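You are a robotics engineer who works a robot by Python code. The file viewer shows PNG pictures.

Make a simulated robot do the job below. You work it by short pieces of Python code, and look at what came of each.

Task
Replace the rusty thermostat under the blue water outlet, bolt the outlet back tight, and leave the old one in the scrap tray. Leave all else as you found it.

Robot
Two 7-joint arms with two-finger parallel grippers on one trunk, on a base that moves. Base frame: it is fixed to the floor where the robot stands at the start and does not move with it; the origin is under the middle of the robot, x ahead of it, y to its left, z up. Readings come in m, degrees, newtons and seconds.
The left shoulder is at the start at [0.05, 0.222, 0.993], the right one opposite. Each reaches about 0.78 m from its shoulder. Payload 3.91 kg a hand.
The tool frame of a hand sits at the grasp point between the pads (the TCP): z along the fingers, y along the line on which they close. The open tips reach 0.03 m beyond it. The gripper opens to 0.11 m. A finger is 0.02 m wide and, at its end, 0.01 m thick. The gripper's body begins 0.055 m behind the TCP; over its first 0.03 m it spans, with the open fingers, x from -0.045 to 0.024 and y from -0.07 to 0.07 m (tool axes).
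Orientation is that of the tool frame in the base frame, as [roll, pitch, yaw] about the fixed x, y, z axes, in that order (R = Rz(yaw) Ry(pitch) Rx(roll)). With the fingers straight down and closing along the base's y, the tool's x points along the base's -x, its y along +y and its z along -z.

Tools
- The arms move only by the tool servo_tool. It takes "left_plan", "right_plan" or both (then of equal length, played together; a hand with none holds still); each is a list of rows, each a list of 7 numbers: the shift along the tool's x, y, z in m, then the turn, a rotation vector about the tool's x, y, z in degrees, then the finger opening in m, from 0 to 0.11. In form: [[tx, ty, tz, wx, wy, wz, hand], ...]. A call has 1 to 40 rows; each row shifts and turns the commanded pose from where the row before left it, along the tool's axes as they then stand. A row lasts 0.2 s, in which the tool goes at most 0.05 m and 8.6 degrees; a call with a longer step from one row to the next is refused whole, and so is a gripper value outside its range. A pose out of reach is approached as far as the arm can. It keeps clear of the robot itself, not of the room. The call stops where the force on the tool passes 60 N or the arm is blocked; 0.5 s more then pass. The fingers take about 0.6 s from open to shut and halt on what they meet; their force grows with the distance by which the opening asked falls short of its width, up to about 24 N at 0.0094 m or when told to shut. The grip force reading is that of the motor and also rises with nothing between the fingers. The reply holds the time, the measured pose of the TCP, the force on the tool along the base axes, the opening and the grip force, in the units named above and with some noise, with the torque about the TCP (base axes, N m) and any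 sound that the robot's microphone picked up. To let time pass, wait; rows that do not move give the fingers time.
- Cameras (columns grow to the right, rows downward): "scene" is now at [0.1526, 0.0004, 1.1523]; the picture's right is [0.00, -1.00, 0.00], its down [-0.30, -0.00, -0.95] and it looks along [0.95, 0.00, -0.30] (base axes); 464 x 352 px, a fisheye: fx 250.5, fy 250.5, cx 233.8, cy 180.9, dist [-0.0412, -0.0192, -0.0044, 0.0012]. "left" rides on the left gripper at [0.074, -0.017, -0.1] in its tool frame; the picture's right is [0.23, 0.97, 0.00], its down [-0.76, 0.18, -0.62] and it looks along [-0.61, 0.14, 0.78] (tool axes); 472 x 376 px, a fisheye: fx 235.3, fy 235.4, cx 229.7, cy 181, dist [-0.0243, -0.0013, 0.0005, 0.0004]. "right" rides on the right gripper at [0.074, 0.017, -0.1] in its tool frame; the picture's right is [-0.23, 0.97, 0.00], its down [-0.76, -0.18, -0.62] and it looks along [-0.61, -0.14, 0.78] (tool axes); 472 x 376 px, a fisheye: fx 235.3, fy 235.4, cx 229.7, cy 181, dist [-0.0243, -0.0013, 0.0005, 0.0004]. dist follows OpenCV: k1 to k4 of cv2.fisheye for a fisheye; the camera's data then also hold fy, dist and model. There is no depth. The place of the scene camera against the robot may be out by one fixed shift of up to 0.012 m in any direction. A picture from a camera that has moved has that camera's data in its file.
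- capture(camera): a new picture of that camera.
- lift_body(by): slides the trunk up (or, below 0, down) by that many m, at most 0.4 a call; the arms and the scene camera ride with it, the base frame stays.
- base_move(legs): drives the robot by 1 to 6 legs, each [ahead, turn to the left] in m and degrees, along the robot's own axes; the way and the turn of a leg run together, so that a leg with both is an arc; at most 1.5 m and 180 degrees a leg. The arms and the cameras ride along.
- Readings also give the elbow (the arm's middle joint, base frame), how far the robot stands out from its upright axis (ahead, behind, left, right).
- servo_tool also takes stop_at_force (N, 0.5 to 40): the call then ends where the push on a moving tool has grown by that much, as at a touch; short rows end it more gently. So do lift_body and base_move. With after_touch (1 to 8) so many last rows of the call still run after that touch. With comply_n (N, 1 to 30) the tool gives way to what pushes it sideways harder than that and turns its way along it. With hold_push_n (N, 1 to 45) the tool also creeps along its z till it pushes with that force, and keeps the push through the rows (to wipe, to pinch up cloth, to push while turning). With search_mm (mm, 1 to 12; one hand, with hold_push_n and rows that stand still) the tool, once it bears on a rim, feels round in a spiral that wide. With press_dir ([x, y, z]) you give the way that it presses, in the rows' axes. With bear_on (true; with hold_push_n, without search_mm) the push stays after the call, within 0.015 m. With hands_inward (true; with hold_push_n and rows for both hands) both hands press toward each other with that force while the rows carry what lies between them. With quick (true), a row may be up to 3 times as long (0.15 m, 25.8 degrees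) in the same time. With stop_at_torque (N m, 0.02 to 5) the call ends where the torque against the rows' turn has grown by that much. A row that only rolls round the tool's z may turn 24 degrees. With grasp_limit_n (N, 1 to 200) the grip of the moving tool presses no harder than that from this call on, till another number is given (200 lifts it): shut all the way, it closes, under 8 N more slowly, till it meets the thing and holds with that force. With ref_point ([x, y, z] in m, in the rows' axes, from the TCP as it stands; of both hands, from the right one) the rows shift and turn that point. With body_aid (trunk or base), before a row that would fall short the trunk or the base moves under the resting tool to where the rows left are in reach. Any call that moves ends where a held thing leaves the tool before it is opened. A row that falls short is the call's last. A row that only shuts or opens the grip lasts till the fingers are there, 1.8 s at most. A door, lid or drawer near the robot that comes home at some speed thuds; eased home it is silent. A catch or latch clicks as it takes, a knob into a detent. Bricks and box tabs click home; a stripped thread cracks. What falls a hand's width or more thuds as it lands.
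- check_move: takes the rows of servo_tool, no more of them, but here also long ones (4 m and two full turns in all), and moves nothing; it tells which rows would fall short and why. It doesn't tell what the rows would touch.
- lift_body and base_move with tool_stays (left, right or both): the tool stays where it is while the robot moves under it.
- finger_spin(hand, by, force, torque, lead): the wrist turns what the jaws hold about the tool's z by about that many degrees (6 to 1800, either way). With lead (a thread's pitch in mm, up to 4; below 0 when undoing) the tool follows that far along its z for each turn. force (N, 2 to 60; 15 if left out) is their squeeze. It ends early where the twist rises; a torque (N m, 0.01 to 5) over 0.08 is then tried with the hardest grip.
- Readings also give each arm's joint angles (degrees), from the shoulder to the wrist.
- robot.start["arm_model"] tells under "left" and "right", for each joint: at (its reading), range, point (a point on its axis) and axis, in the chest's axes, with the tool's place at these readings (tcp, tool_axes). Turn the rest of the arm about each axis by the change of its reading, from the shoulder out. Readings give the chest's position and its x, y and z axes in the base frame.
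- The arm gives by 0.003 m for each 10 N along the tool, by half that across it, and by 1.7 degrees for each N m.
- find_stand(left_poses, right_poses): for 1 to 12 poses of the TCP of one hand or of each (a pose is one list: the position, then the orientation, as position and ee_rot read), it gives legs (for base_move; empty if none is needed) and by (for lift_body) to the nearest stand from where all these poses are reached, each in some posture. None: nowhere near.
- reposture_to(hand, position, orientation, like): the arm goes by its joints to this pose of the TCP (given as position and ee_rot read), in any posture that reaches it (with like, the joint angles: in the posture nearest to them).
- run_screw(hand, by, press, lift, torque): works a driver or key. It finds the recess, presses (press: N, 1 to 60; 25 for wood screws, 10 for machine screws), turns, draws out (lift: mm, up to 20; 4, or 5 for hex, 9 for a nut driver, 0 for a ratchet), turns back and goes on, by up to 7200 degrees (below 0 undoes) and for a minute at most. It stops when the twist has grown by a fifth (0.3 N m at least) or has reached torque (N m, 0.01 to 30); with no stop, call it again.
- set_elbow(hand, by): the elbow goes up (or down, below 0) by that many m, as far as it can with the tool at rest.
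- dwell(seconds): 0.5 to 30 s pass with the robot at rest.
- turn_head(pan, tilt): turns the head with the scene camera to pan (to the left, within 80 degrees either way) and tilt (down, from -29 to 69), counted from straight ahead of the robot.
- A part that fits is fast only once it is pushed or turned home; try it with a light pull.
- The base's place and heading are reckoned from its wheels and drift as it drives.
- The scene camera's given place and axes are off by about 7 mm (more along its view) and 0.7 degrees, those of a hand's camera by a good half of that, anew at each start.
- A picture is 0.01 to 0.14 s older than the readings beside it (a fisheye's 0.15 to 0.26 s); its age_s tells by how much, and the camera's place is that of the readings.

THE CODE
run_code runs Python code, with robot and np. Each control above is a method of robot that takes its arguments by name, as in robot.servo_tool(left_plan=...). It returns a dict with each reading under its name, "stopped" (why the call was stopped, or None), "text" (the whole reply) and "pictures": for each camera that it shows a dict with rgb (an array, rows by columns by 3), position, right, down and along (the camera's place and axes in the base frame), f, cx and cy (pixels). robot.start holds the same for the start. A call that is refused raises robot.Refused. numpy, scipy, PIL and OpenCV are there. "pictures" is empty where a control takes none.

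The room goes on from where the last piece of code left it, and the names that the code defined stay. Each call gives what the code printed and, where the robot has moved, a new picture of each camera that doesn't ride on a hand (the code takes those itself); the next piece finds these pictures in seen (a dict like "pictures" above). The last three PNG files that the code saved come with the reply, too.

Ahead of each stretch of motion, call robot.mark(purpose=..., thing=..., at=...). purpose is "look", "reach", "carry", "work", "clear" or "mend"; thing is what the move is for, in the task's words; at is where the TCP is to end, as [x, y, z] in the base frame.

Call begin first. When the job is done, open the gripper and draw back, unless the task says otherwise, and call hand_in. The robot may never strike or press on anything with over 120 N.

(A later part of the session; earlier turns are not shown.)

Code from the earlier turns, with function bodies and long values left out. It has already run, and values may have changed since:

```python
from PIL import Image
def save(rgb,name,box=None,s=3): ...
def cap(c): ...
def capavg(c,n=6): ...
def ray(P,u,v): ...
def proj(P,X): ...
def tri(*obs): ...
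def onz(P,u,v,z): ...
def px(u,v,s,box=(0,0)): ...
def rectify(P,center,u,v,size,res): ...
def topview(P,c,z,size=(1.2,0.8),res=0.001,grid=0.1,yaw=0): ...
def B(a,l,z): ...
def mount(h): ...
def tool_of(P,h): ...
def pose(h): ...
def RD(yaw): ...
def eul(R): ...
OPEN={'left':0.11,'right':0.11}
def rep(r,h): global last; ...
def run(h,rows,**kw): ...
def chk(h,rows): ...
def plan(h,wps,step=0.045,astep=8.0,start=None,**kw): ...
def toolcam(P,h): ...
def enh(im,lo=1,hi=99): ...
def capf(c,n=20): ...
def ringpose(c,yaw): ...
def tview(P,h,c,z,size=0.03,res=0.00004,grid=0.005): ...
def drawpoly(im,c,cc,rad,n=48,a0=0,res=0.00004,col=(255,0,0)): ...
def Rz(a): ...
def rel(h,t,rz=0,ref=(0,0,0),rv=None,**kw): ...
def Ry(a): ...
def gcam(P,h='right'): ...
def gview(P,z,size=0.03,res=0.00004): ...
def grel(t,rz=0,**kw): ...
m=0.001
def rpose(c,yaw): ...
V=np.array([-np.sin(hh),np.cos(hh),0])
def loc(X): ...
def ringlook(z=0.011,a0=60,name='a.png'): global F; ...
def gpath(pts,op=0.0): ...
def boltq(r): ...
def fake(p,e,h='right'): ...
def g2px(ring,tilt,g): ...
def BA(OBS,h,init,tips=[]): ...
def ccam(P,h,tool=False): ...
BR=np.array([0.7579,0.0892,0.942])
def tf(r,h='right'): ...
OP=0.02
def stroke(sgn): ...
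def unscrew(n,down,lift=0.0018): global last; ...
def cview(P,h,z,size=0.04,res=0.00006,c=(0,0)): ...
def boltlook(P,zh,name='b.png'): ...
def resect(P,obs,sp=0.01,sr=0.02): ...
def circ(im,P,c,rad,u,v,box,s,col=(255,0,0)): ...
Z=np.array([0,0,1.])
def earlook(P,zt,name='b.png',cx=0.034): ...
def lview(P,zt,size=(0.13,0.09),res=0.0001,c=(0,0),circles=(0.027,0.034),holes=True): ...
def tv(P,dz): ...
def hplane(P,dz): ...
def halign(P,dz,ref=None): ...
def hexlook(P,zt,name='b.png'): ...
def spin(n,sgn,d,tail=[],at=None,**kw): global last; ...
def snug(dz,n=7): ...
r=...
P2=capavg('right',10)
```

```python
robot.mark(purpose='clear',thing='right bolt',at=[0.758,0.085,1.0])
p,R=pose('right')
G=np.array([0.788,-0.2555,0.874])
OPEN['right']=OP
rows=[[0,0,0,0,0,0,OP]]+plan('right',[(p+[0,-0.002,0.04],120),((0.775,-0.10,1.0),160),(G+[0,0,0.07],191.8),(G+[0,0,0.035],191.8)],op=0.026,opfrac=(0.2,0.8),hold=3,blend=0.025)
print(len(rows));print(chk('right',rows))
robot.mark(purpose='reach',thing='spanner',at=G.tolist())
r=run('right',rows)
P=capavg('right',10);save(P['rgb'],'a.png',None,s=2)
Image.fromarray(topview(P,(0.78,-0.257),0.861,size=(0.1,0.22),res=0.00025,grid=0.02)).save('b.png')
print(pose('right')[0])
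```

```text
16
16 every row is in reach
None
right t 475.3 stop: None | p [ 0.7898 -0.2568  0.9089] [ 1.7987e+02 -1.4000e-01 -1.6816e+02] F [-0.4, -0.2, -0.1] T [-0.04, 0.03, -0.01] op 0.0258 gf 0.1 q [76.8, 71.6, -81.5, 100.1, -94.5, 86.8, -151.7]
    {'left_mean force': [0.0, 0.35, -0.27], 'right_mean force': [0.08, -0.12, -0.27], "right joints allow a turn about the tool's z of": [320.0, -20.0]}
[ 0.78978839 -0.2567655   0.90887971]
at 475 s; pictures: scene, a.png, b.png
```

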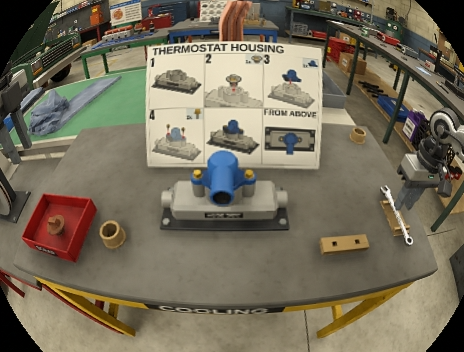

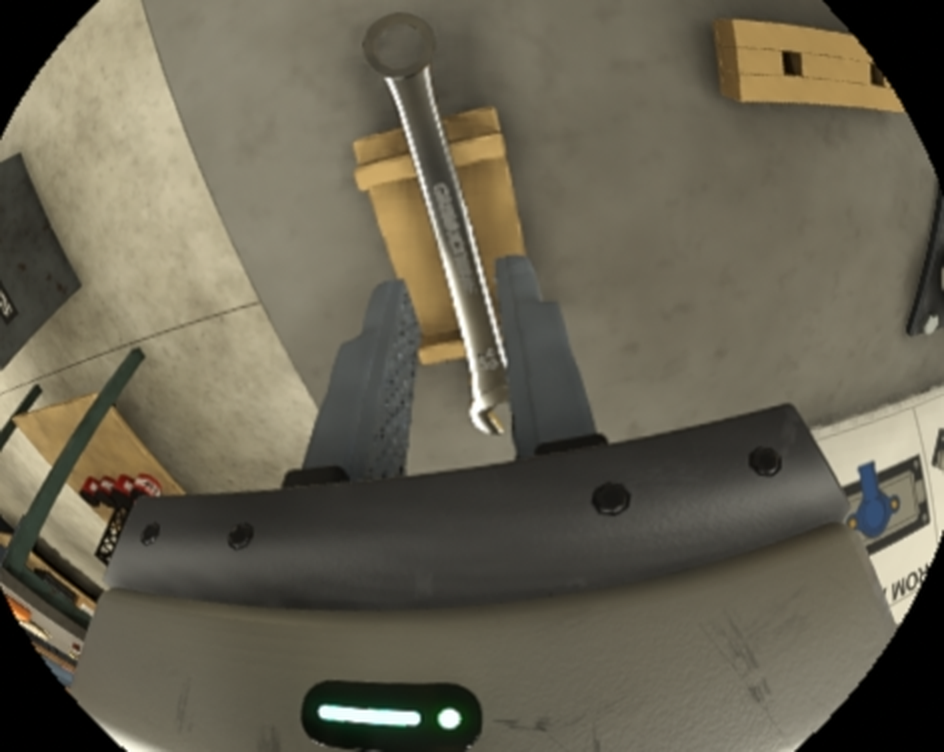

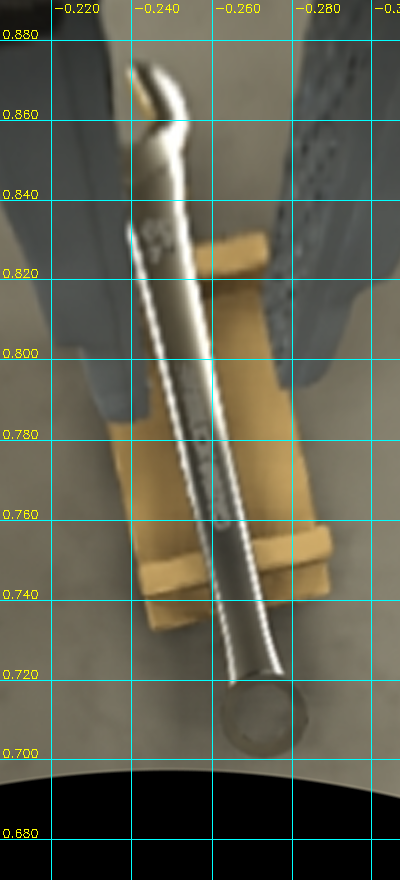

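```python
S=capavg('scene',20);save(S['rgb'],'c.png',(140,35,330,235),s=5)
p,R=pose('right')
robot.mark(purpose='reach',thing='spanner',at=G.tolist())
rows=[[0.002,0,0.018,0,0,0,0.026],[0.0005,0,0.008,0,0,0,0.026]]
r=run('right',rows)
r=run('right',[[0,0,0.003,0,0,0,0.026]]*4,stop_at_force=3)
P=capavg('right',10);save(P['rgb'],'a.png',None,s=2)
print(pose('right')[0])
```

```text
right t 476.1 stop: None | p [ 0.7868 -0.257   0.8832] [ 1.7987e+02 -8.0000e-02 -1.6816e+02] F [-0.5, 0.1, 0.4] T [-0.02, -0.03, -0.01] op 0.0258 gf 0.0 q [74.2, 71.6, -82.1, 100.1, -95.9, 83.9, -151.5]
    {"right joints allow a turn about the tool's z of": [320.0, -20.0]}
right t 477.6 stop: stopped in row 4 (right hand): the force on the tool changed by as much as was asked; the commanded pose now lies on the row's line, as far along as the tool got | p [ 0.7868 -0.2544  0.8744] [ 179.9    -0.19 -168.23] F [0.2, 0.0, 1.4] T [0.0, 0.02, 0.01] op 0.0258 gf 0.0 q [73.2, 71.1, -82.4, 99.6, -96.6, 82.7, -151.4]
    {"right joints allow a turn about the tool's z of": [320.0, -20.0], 'stopped in row 4 (right hand)': "the force on the tool changed by as much as was asked; the commanded pose now lies on the row's line, as far along as the tool got"}
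[ 0.78680998 -0.25444713  0.87442354]
at 478 s; pictures: scene, c.png, a.png
```

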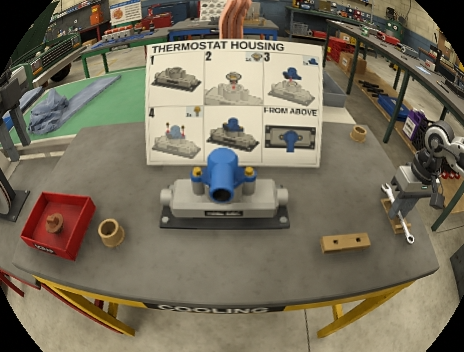

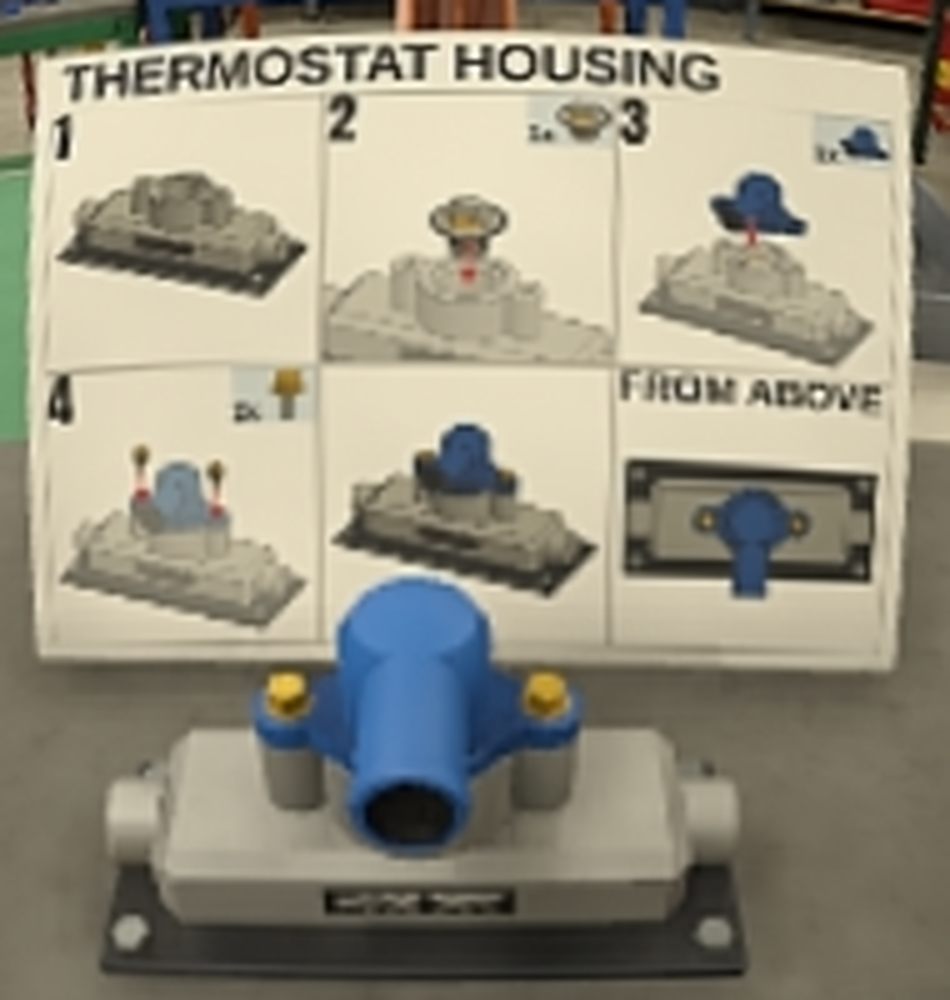

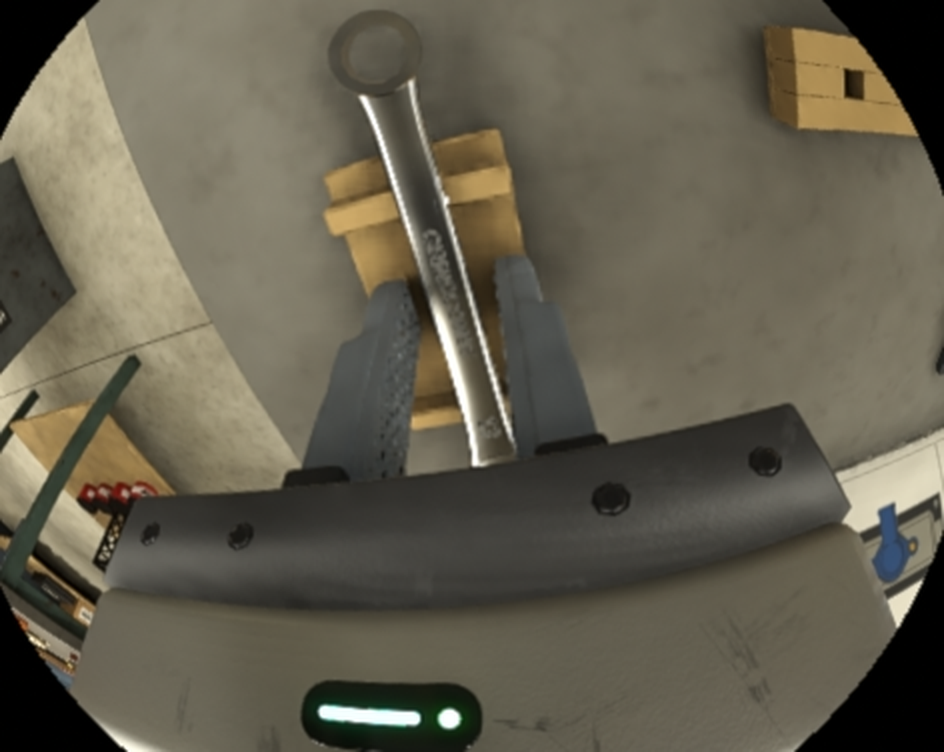

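```python
robot.mark(purpose='reach',thing='spanner',at=G.tolist())
r=run('right',[[0,0,-0.0008,0,0,0,0.026],[0]*7]+[[0]*7]*2,grasp_limit_n=15)
RING=np.array([0.0775,-0.0014,0.013]);TILT=0
ringlook(0.0)
P=capavg('right',10);save(P['rgb'],'c.png',None,s=2)
print(pose('right')[0])
```

```text
right t 478.8 stop: None | p [ 0.7868 -0.2547  0.8744] [ 179.92   -0.2  -168.25] F [0.2, -0.3, 0.1] T [-0.01, -0.01, -0.01] op 0.0129 gf 13.9 q [73.2, 71.1, -82.4, 99.6, -96.6, 82.7, -151.4]
    {'left_mean force': [0.2, -0.18, -0.13], 'right_mean force': [0.28, -0.24, 0.17], "right joints allow a turn about the tool's z of": [320.0, -20.0]}
[ 0.7868061  -0.25469476  0.87442146]
at 479 s; pictures: scene, a.png, b.png, c.png
```

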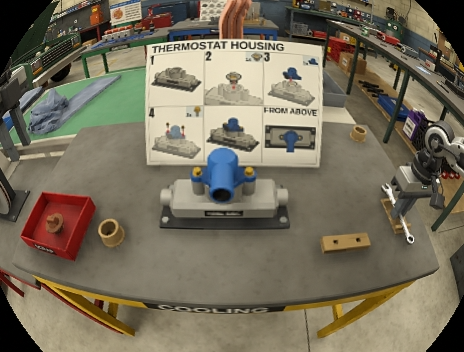

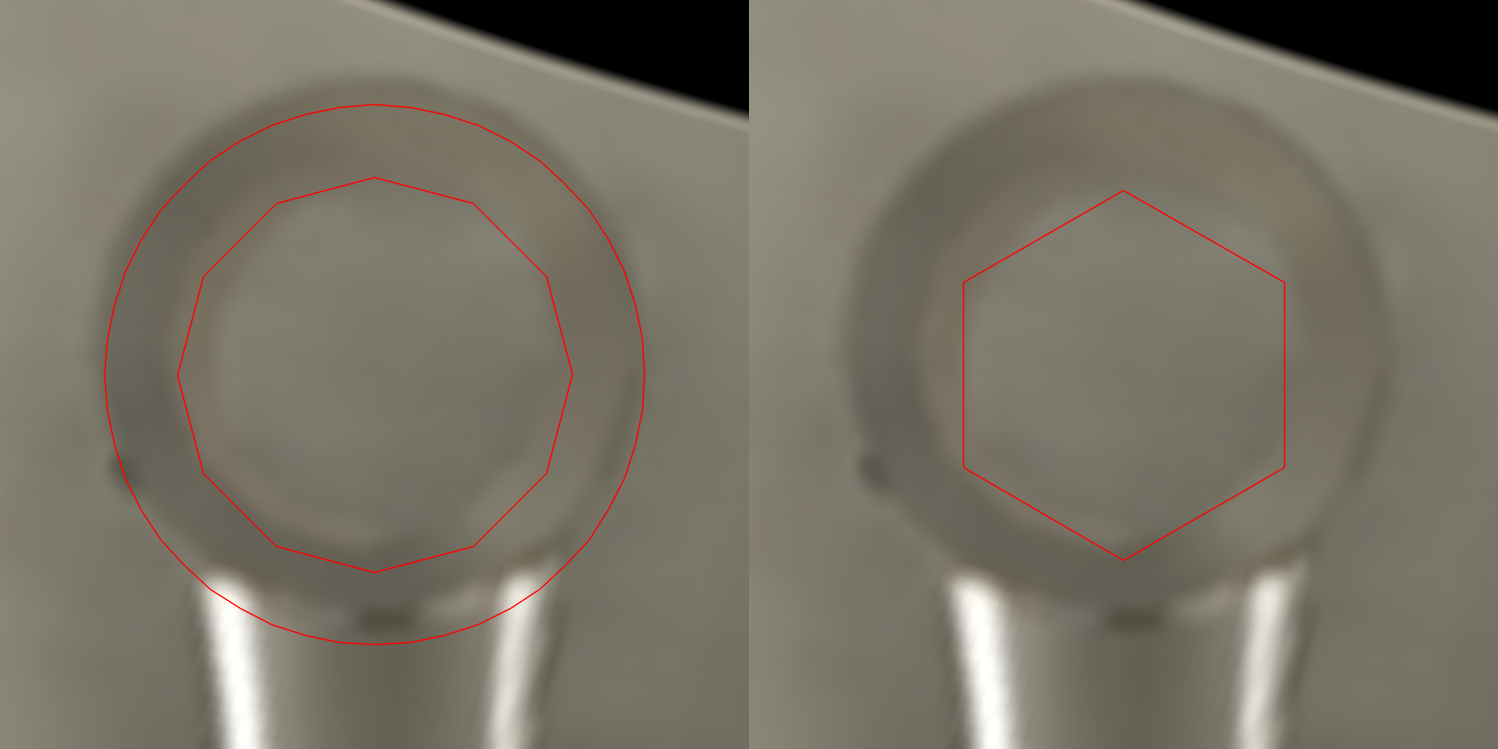

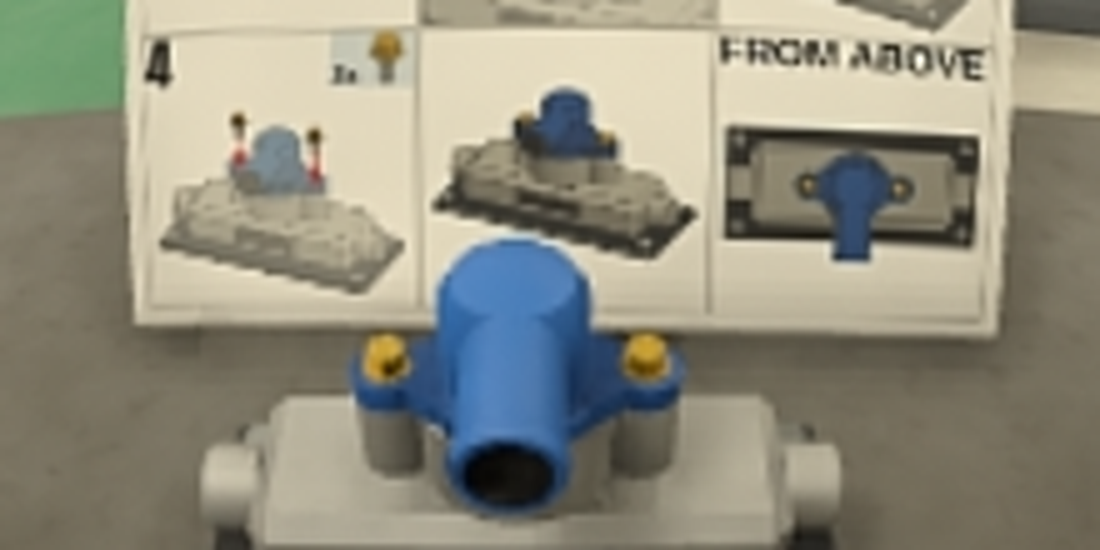

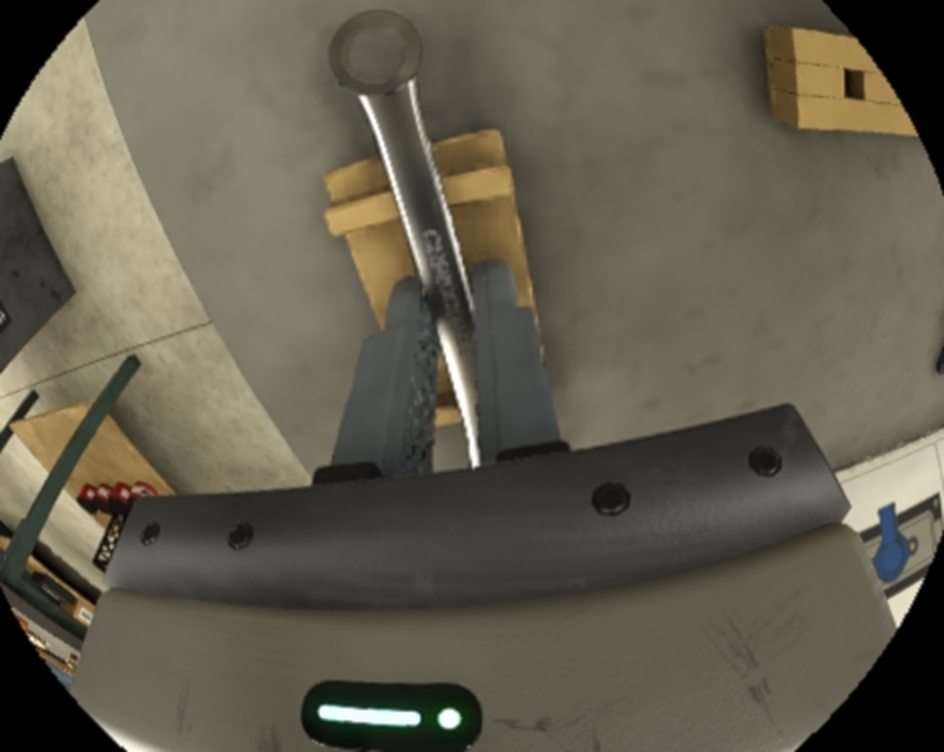

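```python
RING=np.array([0.0789,-0.0018,0.013]);TILT=0
p,R=pose('right')
tg=rpose(BR+0.016*Z,125)
robot.mark(purpose='carry',thing='spanner',at=tg[0].tolist())
rows=plan('right',[(p+[0,0,0.06],191.8),rpose(BR-0.06*V+0.05*Z,135),rpose(BR+0.035*Z,125),tg],step=0.028,astep=6,hold=3,blend=0.03)
print(len(rows));chk('right',rows)
r=run('right',rows)
ringlook(0.016)
P=capavg('right',10);save(P['rgb'],'c.png',None,s=2)
print(pose('right')[0],tg[0])
```

```text
19
19 every row is in reach
right t 482.7 stop: None | p [0.8013 0.0262 0.9713] [1.7965e+02 6.0000e-02 1.2516e+02] F [-0.2, -0.3, -0.7] T [-0.03, -0.01, 0.03] op 0.0128 gf 14.4 q [85.6, 26.4, -79.0, 85.4, -95.0, 98.4, -55.1]
    {'left_mean force': [0.15, -0.66, -0.22], 'right_mean force': [0.2, 0.17, -1.05], "right joints allow a turn about the tool's z of": [230.0, -110.0]}
[0.80133734 0.02620671 0.97127488] [0.80160652 0.02678061 0.971     ]
at 483 s; pictures: scene, a.png, b.png, c.png
```

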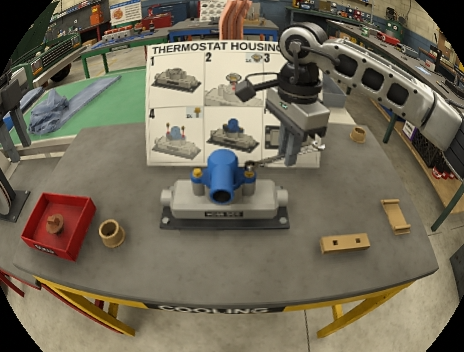

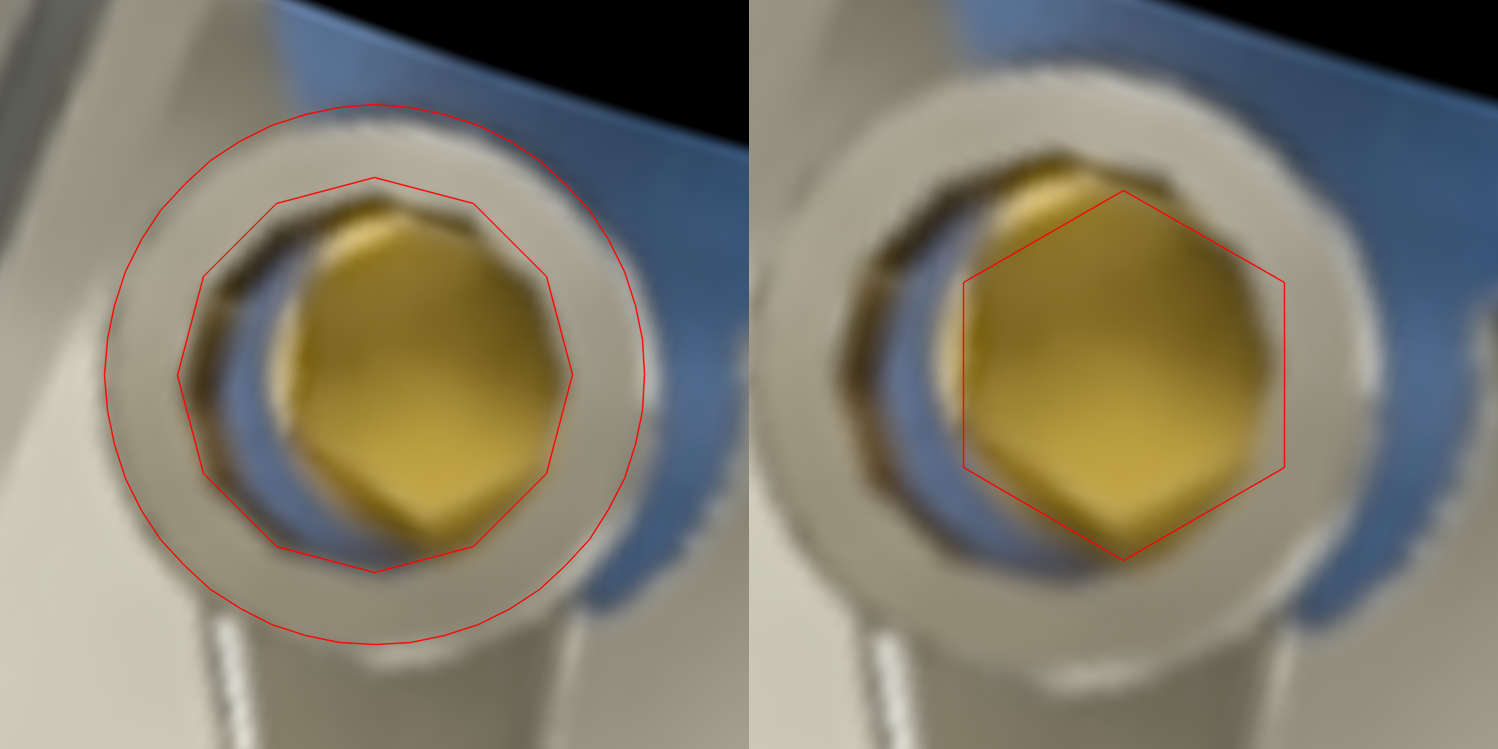

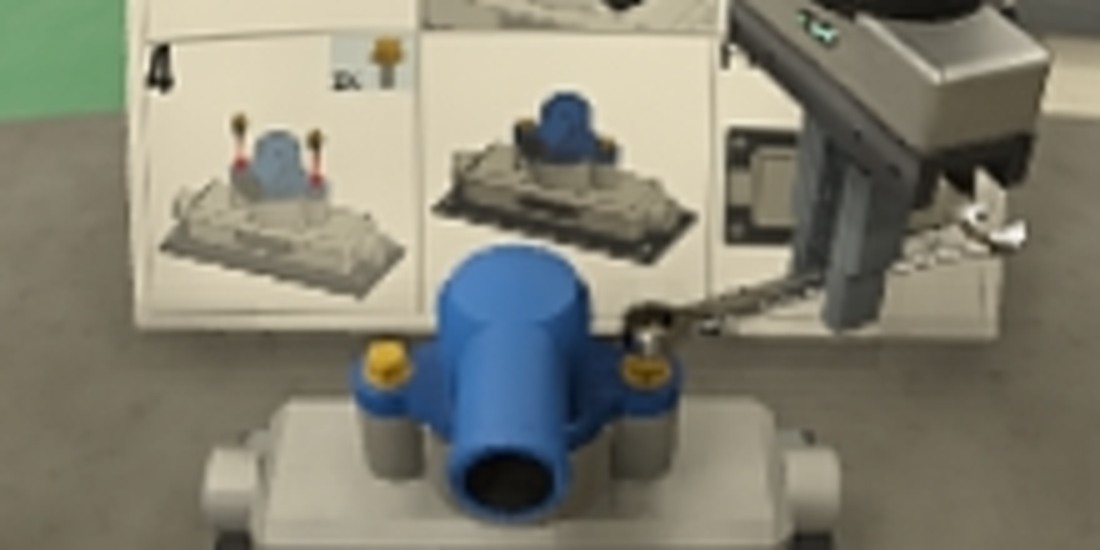

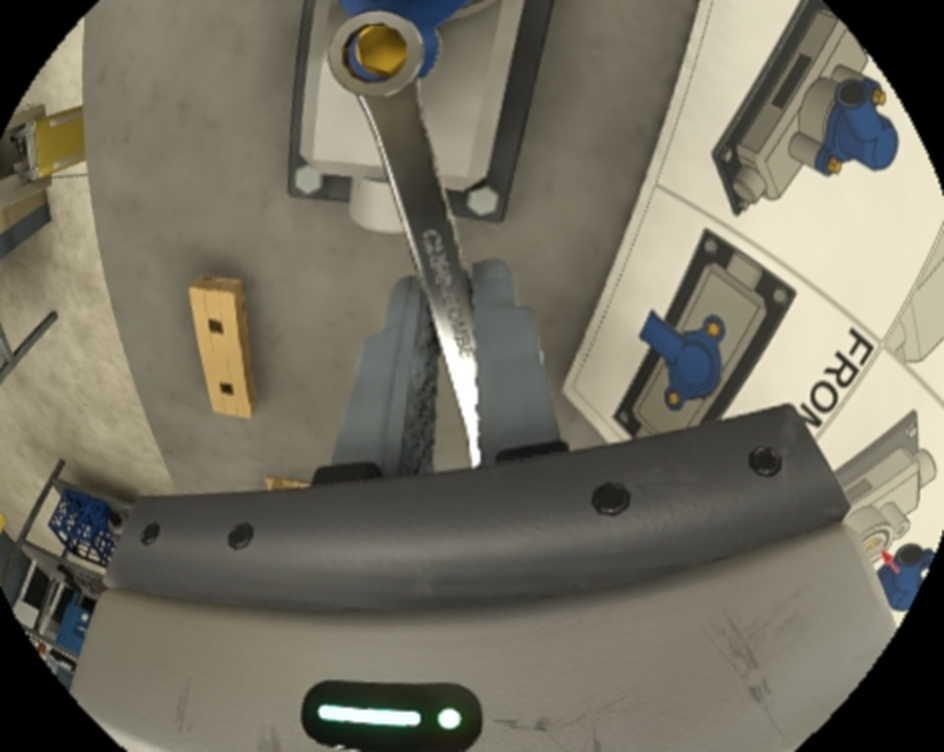

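```python
RING=np.array([0.0785,-0.0018,0.013])
robot.mark(purpose='carry',thing='spanner',at=rpose(BR+0.0115*Z,120)[0].tolist())
r=run('right',gpath([(1.3*m,0.55*m,4.5*m,5,0)])+[[0]*7]*3)
ringlook(0.0115)
print(boltq(r))
```

```text
right t 483.6 stop: None | p [0.7955 0.0232 0.9672] [1.7971e+02 4.0000e-02 1.1983e+02] F [0.0, -0.8, -0.7] T [0.03, 0.0, 0.01] op 0.0128 gf 14.2 q [84.9, 27.4, -78.9, 87.6, -95.1, 98.3, -48.6]
    {'left_mean force': [-0.12, 0.25, -0.04], 'right_mean force': [-0.15, 0.1, -1.25], "right joints allow a turn about the tool's z of": [220.0, -120.0]}
(0.004, array([ 0.2, -0.1,  1.2]))
at 484 s; pictures: scene, a.png, b.png
```

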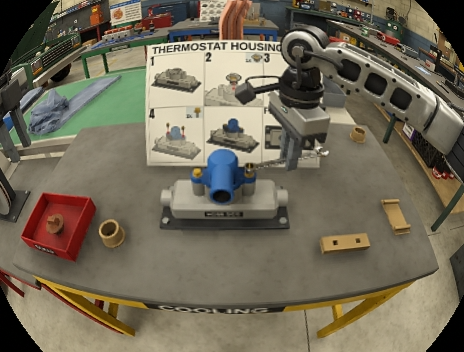

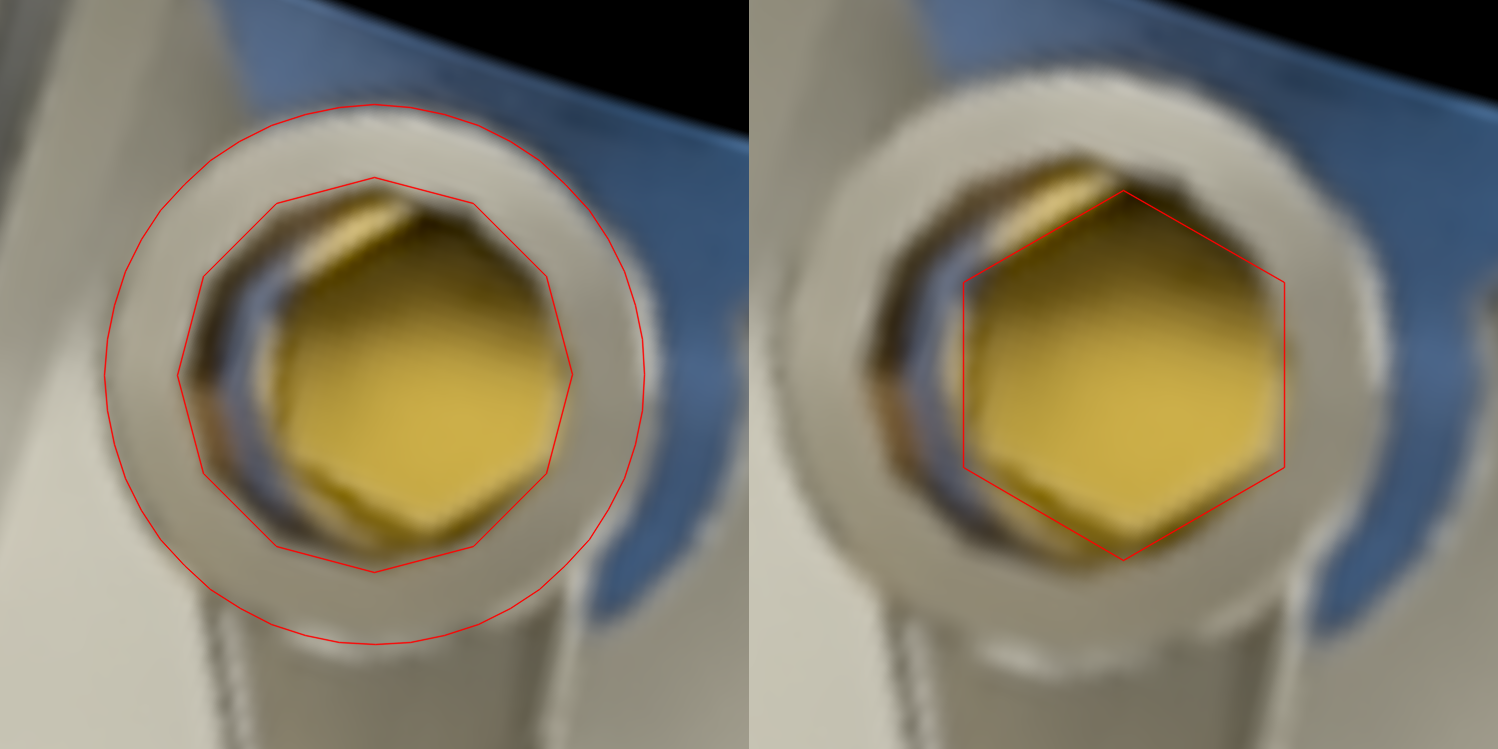

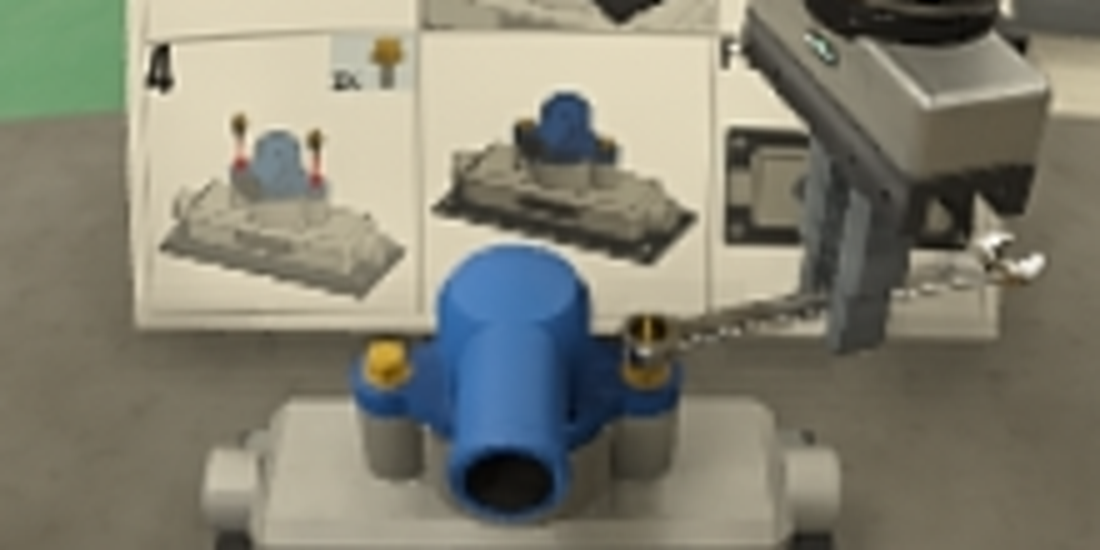

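```python
robot.mark(purpose='carry',thing='spanner',at=rpose(BR+0.001*Z,120)[0].tolist())
r=run('right',gpath([(0.35*m,0.1*m,z*m,0,0) for z in (1,3,5.5,8,10)])+[[0]*7]*3,grasp_limit_n=200)
ringlook(0.0015)
print(boltq(r))
```

```text
right t 485.3 stop: None | p [0.7959 0.0237 0.9572] [179.77  -0.18 119.88] F [0.3, -1.0, 0.6] T [0.07, 0.08, 0.0] op 0.0129 gf 23.7 q [84.0, 27.4, -79.3, 87.5, -95.8, 97.3, -48.8]
    {'left_mean force': [-0.03, -0.05, 0.16], 'right_mean force': [0.21, -0.46, 0.58], "right joints allow a turn about the tool's z of": [220.0, -120.0]}
(-0.004, array([-0.5, -0. , -0.6]))
at 485 s; pictures: scene, a.png, b.png
```

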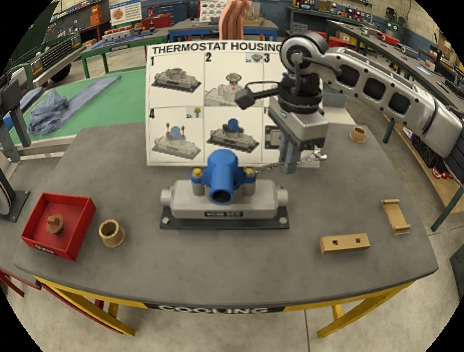

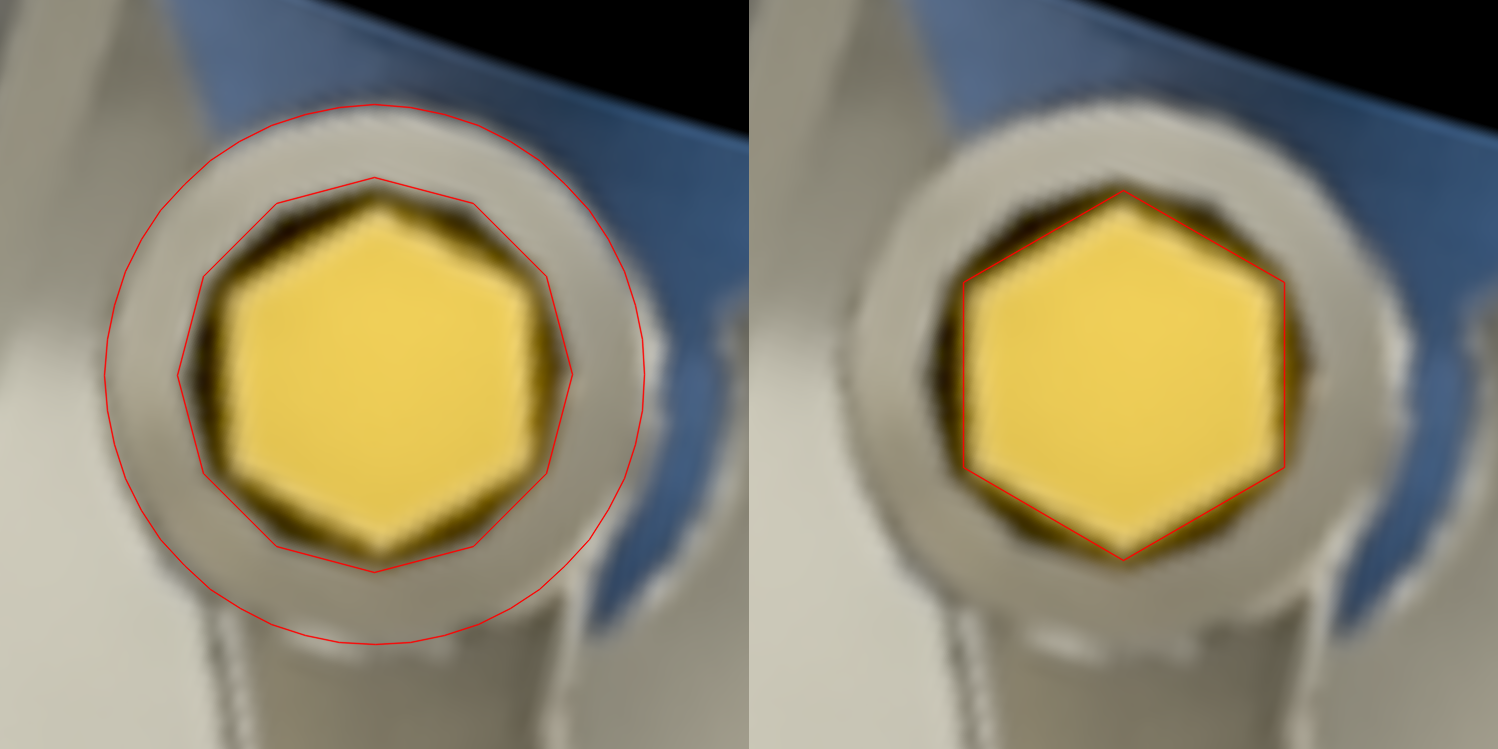

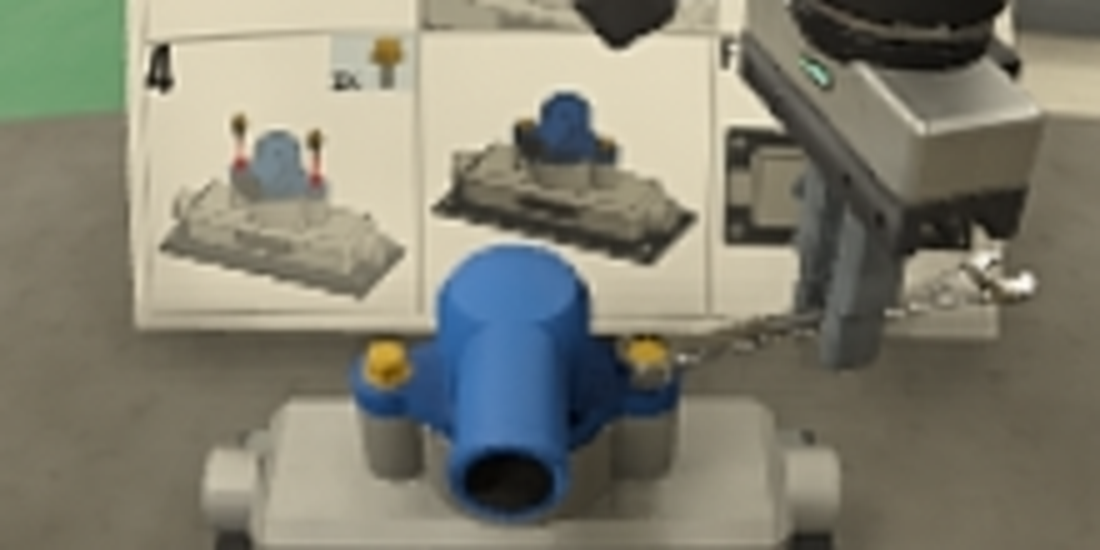

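```python
robot.mark(purpose='work',thing='right bolt',at=rpose(BR+0.001*Z,102)[0].tolist())
r=run('right',gpath([(0,0,0,a,0) for a in (2,5,8,11,14,16)])+[[0]*7]*3,stop_at_force=15)
ringlook(0.0015)
print(boltq(r),r.get('heard'))
```

```text
right t 487.3 stop: None | p [0.7759 0.0173 0.9568] [179.51   0.31 104.27] F [2.7, -0.4, -0.1] T [-0.06, -0.13, 0.07] op 0.0129 gf 24.0 q [83.3, 29.8, -78.9, 93.7, -96.0, 98.1, -29.6]
    {'left_mean force': [-0.19, 0.12, 0.08], 'right_mean force': [2.84, 0.69, 0.71], "right joints allow a turn about the tool's z of": [200.0, -140.0]}
(0.291, array([-0. ,  2.9, -0.7])) None
at 487 s; pictures: scene, a.png, b.png
```

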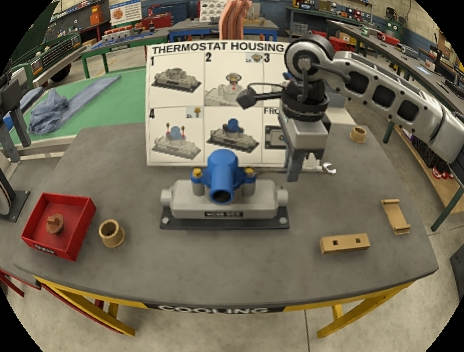

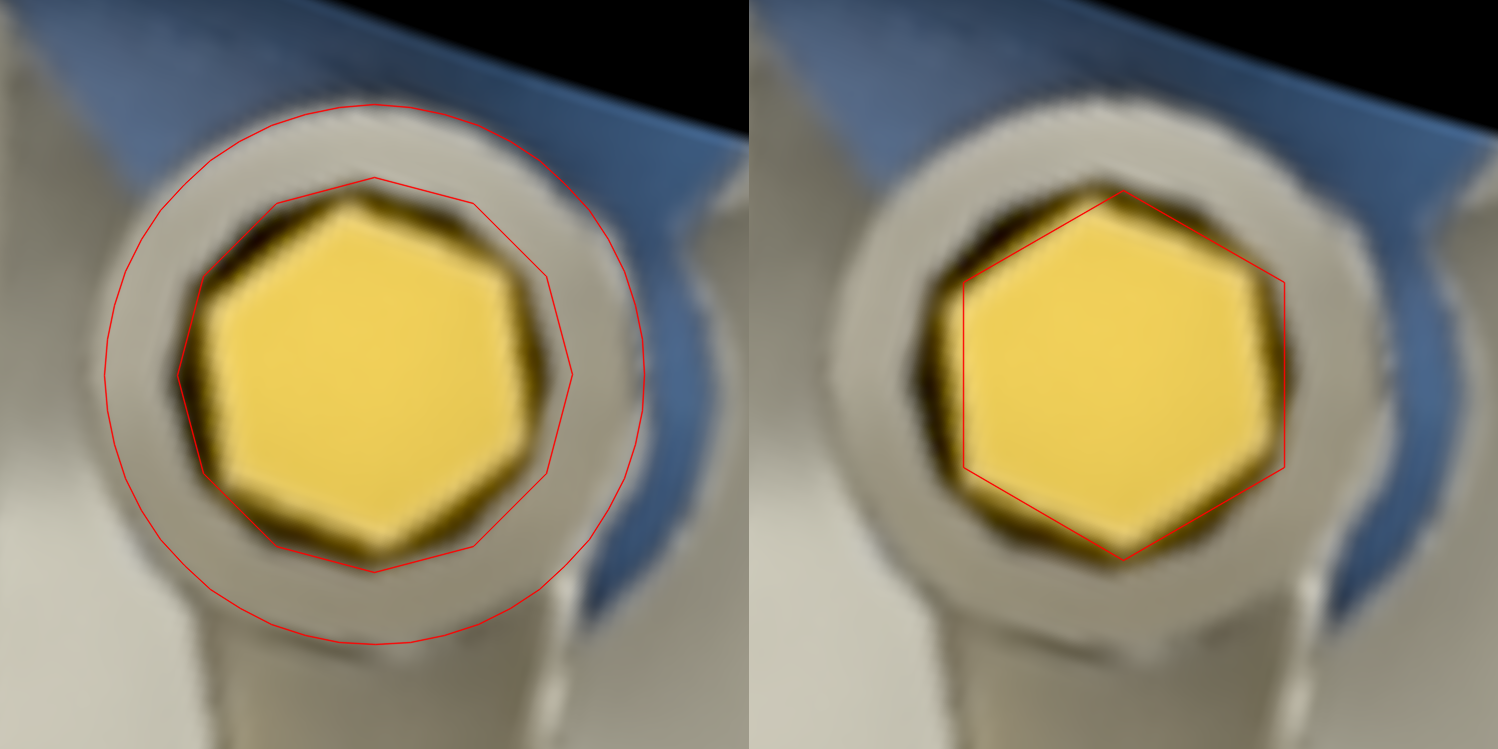

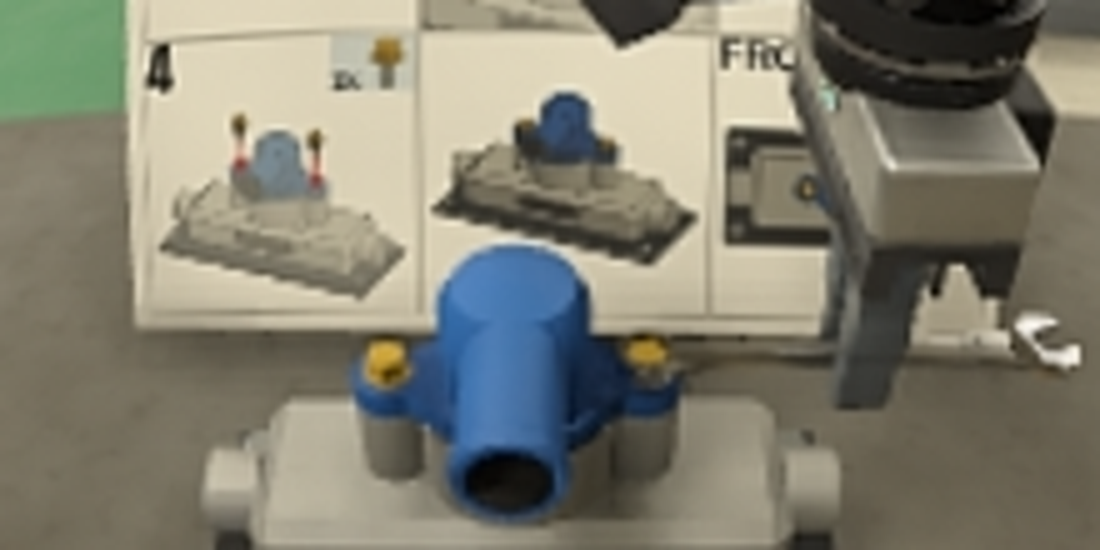

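```python
robot.mark(purpose='work',thing='right bolt',at=rpose(BR+0.001*Z,95)[0].tolist())
r=run('right',gpath([(0,0,0,a,0) for a in (2,4.5,7,9)])+[[0]*7]*3,stop_at_force=15)
ringlook(0.0015)
print(boltq(r),r.get('heard'));print(r['text'])
```

```text
right t 488.9 stop: None | p [0.7661 0.014  0.9576] [179.54   0.26  95.37] F [4.1, 0.6, 2.6] T [0.0, -0.17, 0.17] op 0.0129 gf 23.7 q [82.8, 30.8, -78.5, 96.7, -95.8, 98.5, -18.7]
    {'left_mean force': [0.32, 0.34, -0.01], 'right_mean force': [4.0, 1.3, 2.27], "right joints allow a turn about the tool's z of": [190.0, -150.0]}
(0.481, array([ 0.9,  4.1, -2.2])) None
clock: 488.9
left_position: [0.6003, 0.4407, 1.0964]
left_ee_rot: [179.7, 0.2, 102.2]
left_contact_force: [-0.6, -0.1, -0.3]
left_mean force: [0.32, 0.34, -0.01]
left_wrist_torque: [-0.02, 0.02, 0.0]
left_opening: 0.0285
left_gripper_force: 0.0
left_joint angles: [127.3, 70.1, -105.4, 107.0, 107.8, -104.9, -52.1]
left_elbow: [0.3426, 0.5461, 1.2075]
right_position: [0.7653, 0.0155, 0.9562]
right_ee_rot: [179.6, 0.1, 95.3]
right_contact_force: [4.1, 0.6, 2.6]
right_mean force: [4.0, 1.3, 2.27]
right_wrist_torque: [0.0, -0.17, 0.17]
right_opening: 0.0129
right_gripper_force: 23.7
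right_joint angles: [82.8, 30.8, -78.5, 96.7, -95.8, 98.5, -18.7]
right_elbow: [0.6785, -0.258, 1.1052]
right joints allow a turn about the tool's z of: [190.0, -150.0]
trunk travel left (down, up): [-0.376, 0.107]
robot x, y, heading: [0.3005, 0.0301, 12.0]
stands out: [0.513, 0.293, 0.561, 0.423]
chest position: [0.2997, 0.0286, 1.1363]
chest axes: [[0.9787, 0.2054, -0.0003], [-0.2054, 0.9787, -0.0001], [0.0003, 0.0001, 1.0]]
head pan, tilt: [-0.1, 45.0]
at 489 s; pictures: scene, a.png, b.png
```

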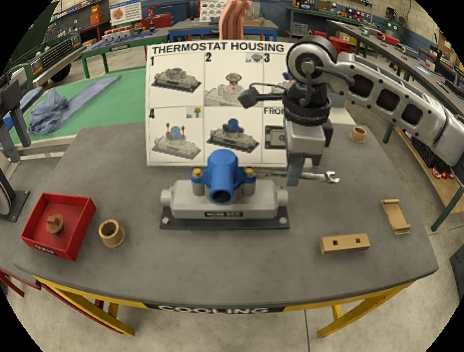

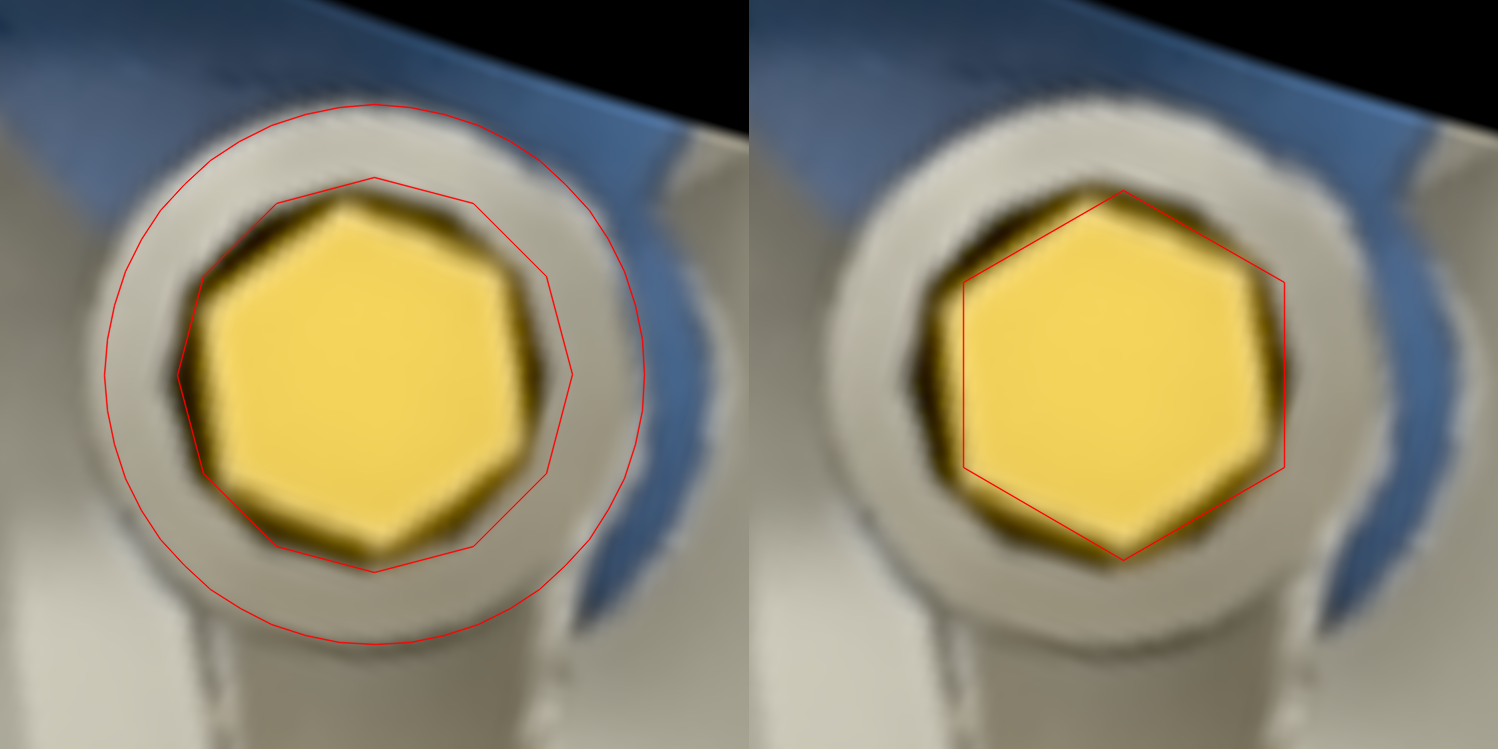

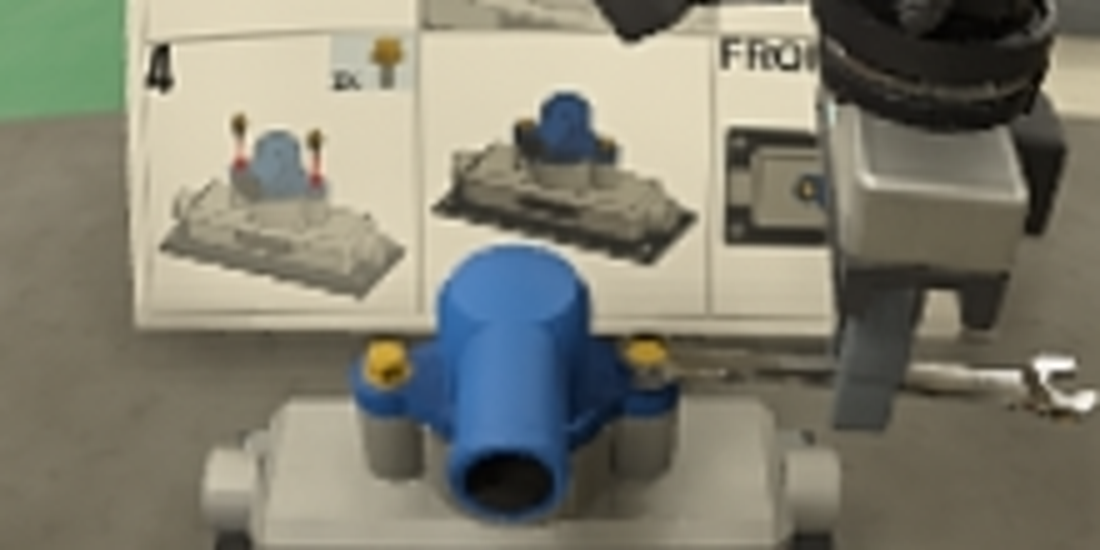

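```python
robot.mark(purpose='work',thing='right bolt',at=rpose(BR+0.001*Z,83)[0].tolist())
r=run('right',gpath([(0,0,0,a,0) for a in (2,4.5,7,9.5,12)])+[[0]*7]*3,stop_at_force=8)
ringlook(0.0015)
print(boltq(r),r.get('heard'))
```

```text
right t 490.7 stop: None | p [0.7507 0.0146 0.9573] [1.7935e+02 1.0000e-02 8.3240e+01] F [5.4, 1.5, 2.6] T [-0.02, -0.16, 0.23] op 0.013 gf 23.8 q [82.2, 31.6, -77.9, 100.6, -95.8, 98.9, -3.7]
    {'left_mean force': [0.23, 0.25, 0.24], 'right_mean force': [5.69, -0.34, 1.8], "right joints allow a turn about the tool's z of": [180.0, -160.0]}
(0.661, array([ 0.3,  5.7, -1.7])) None
at 491 s; pictures: scene, a.png, b.png
```

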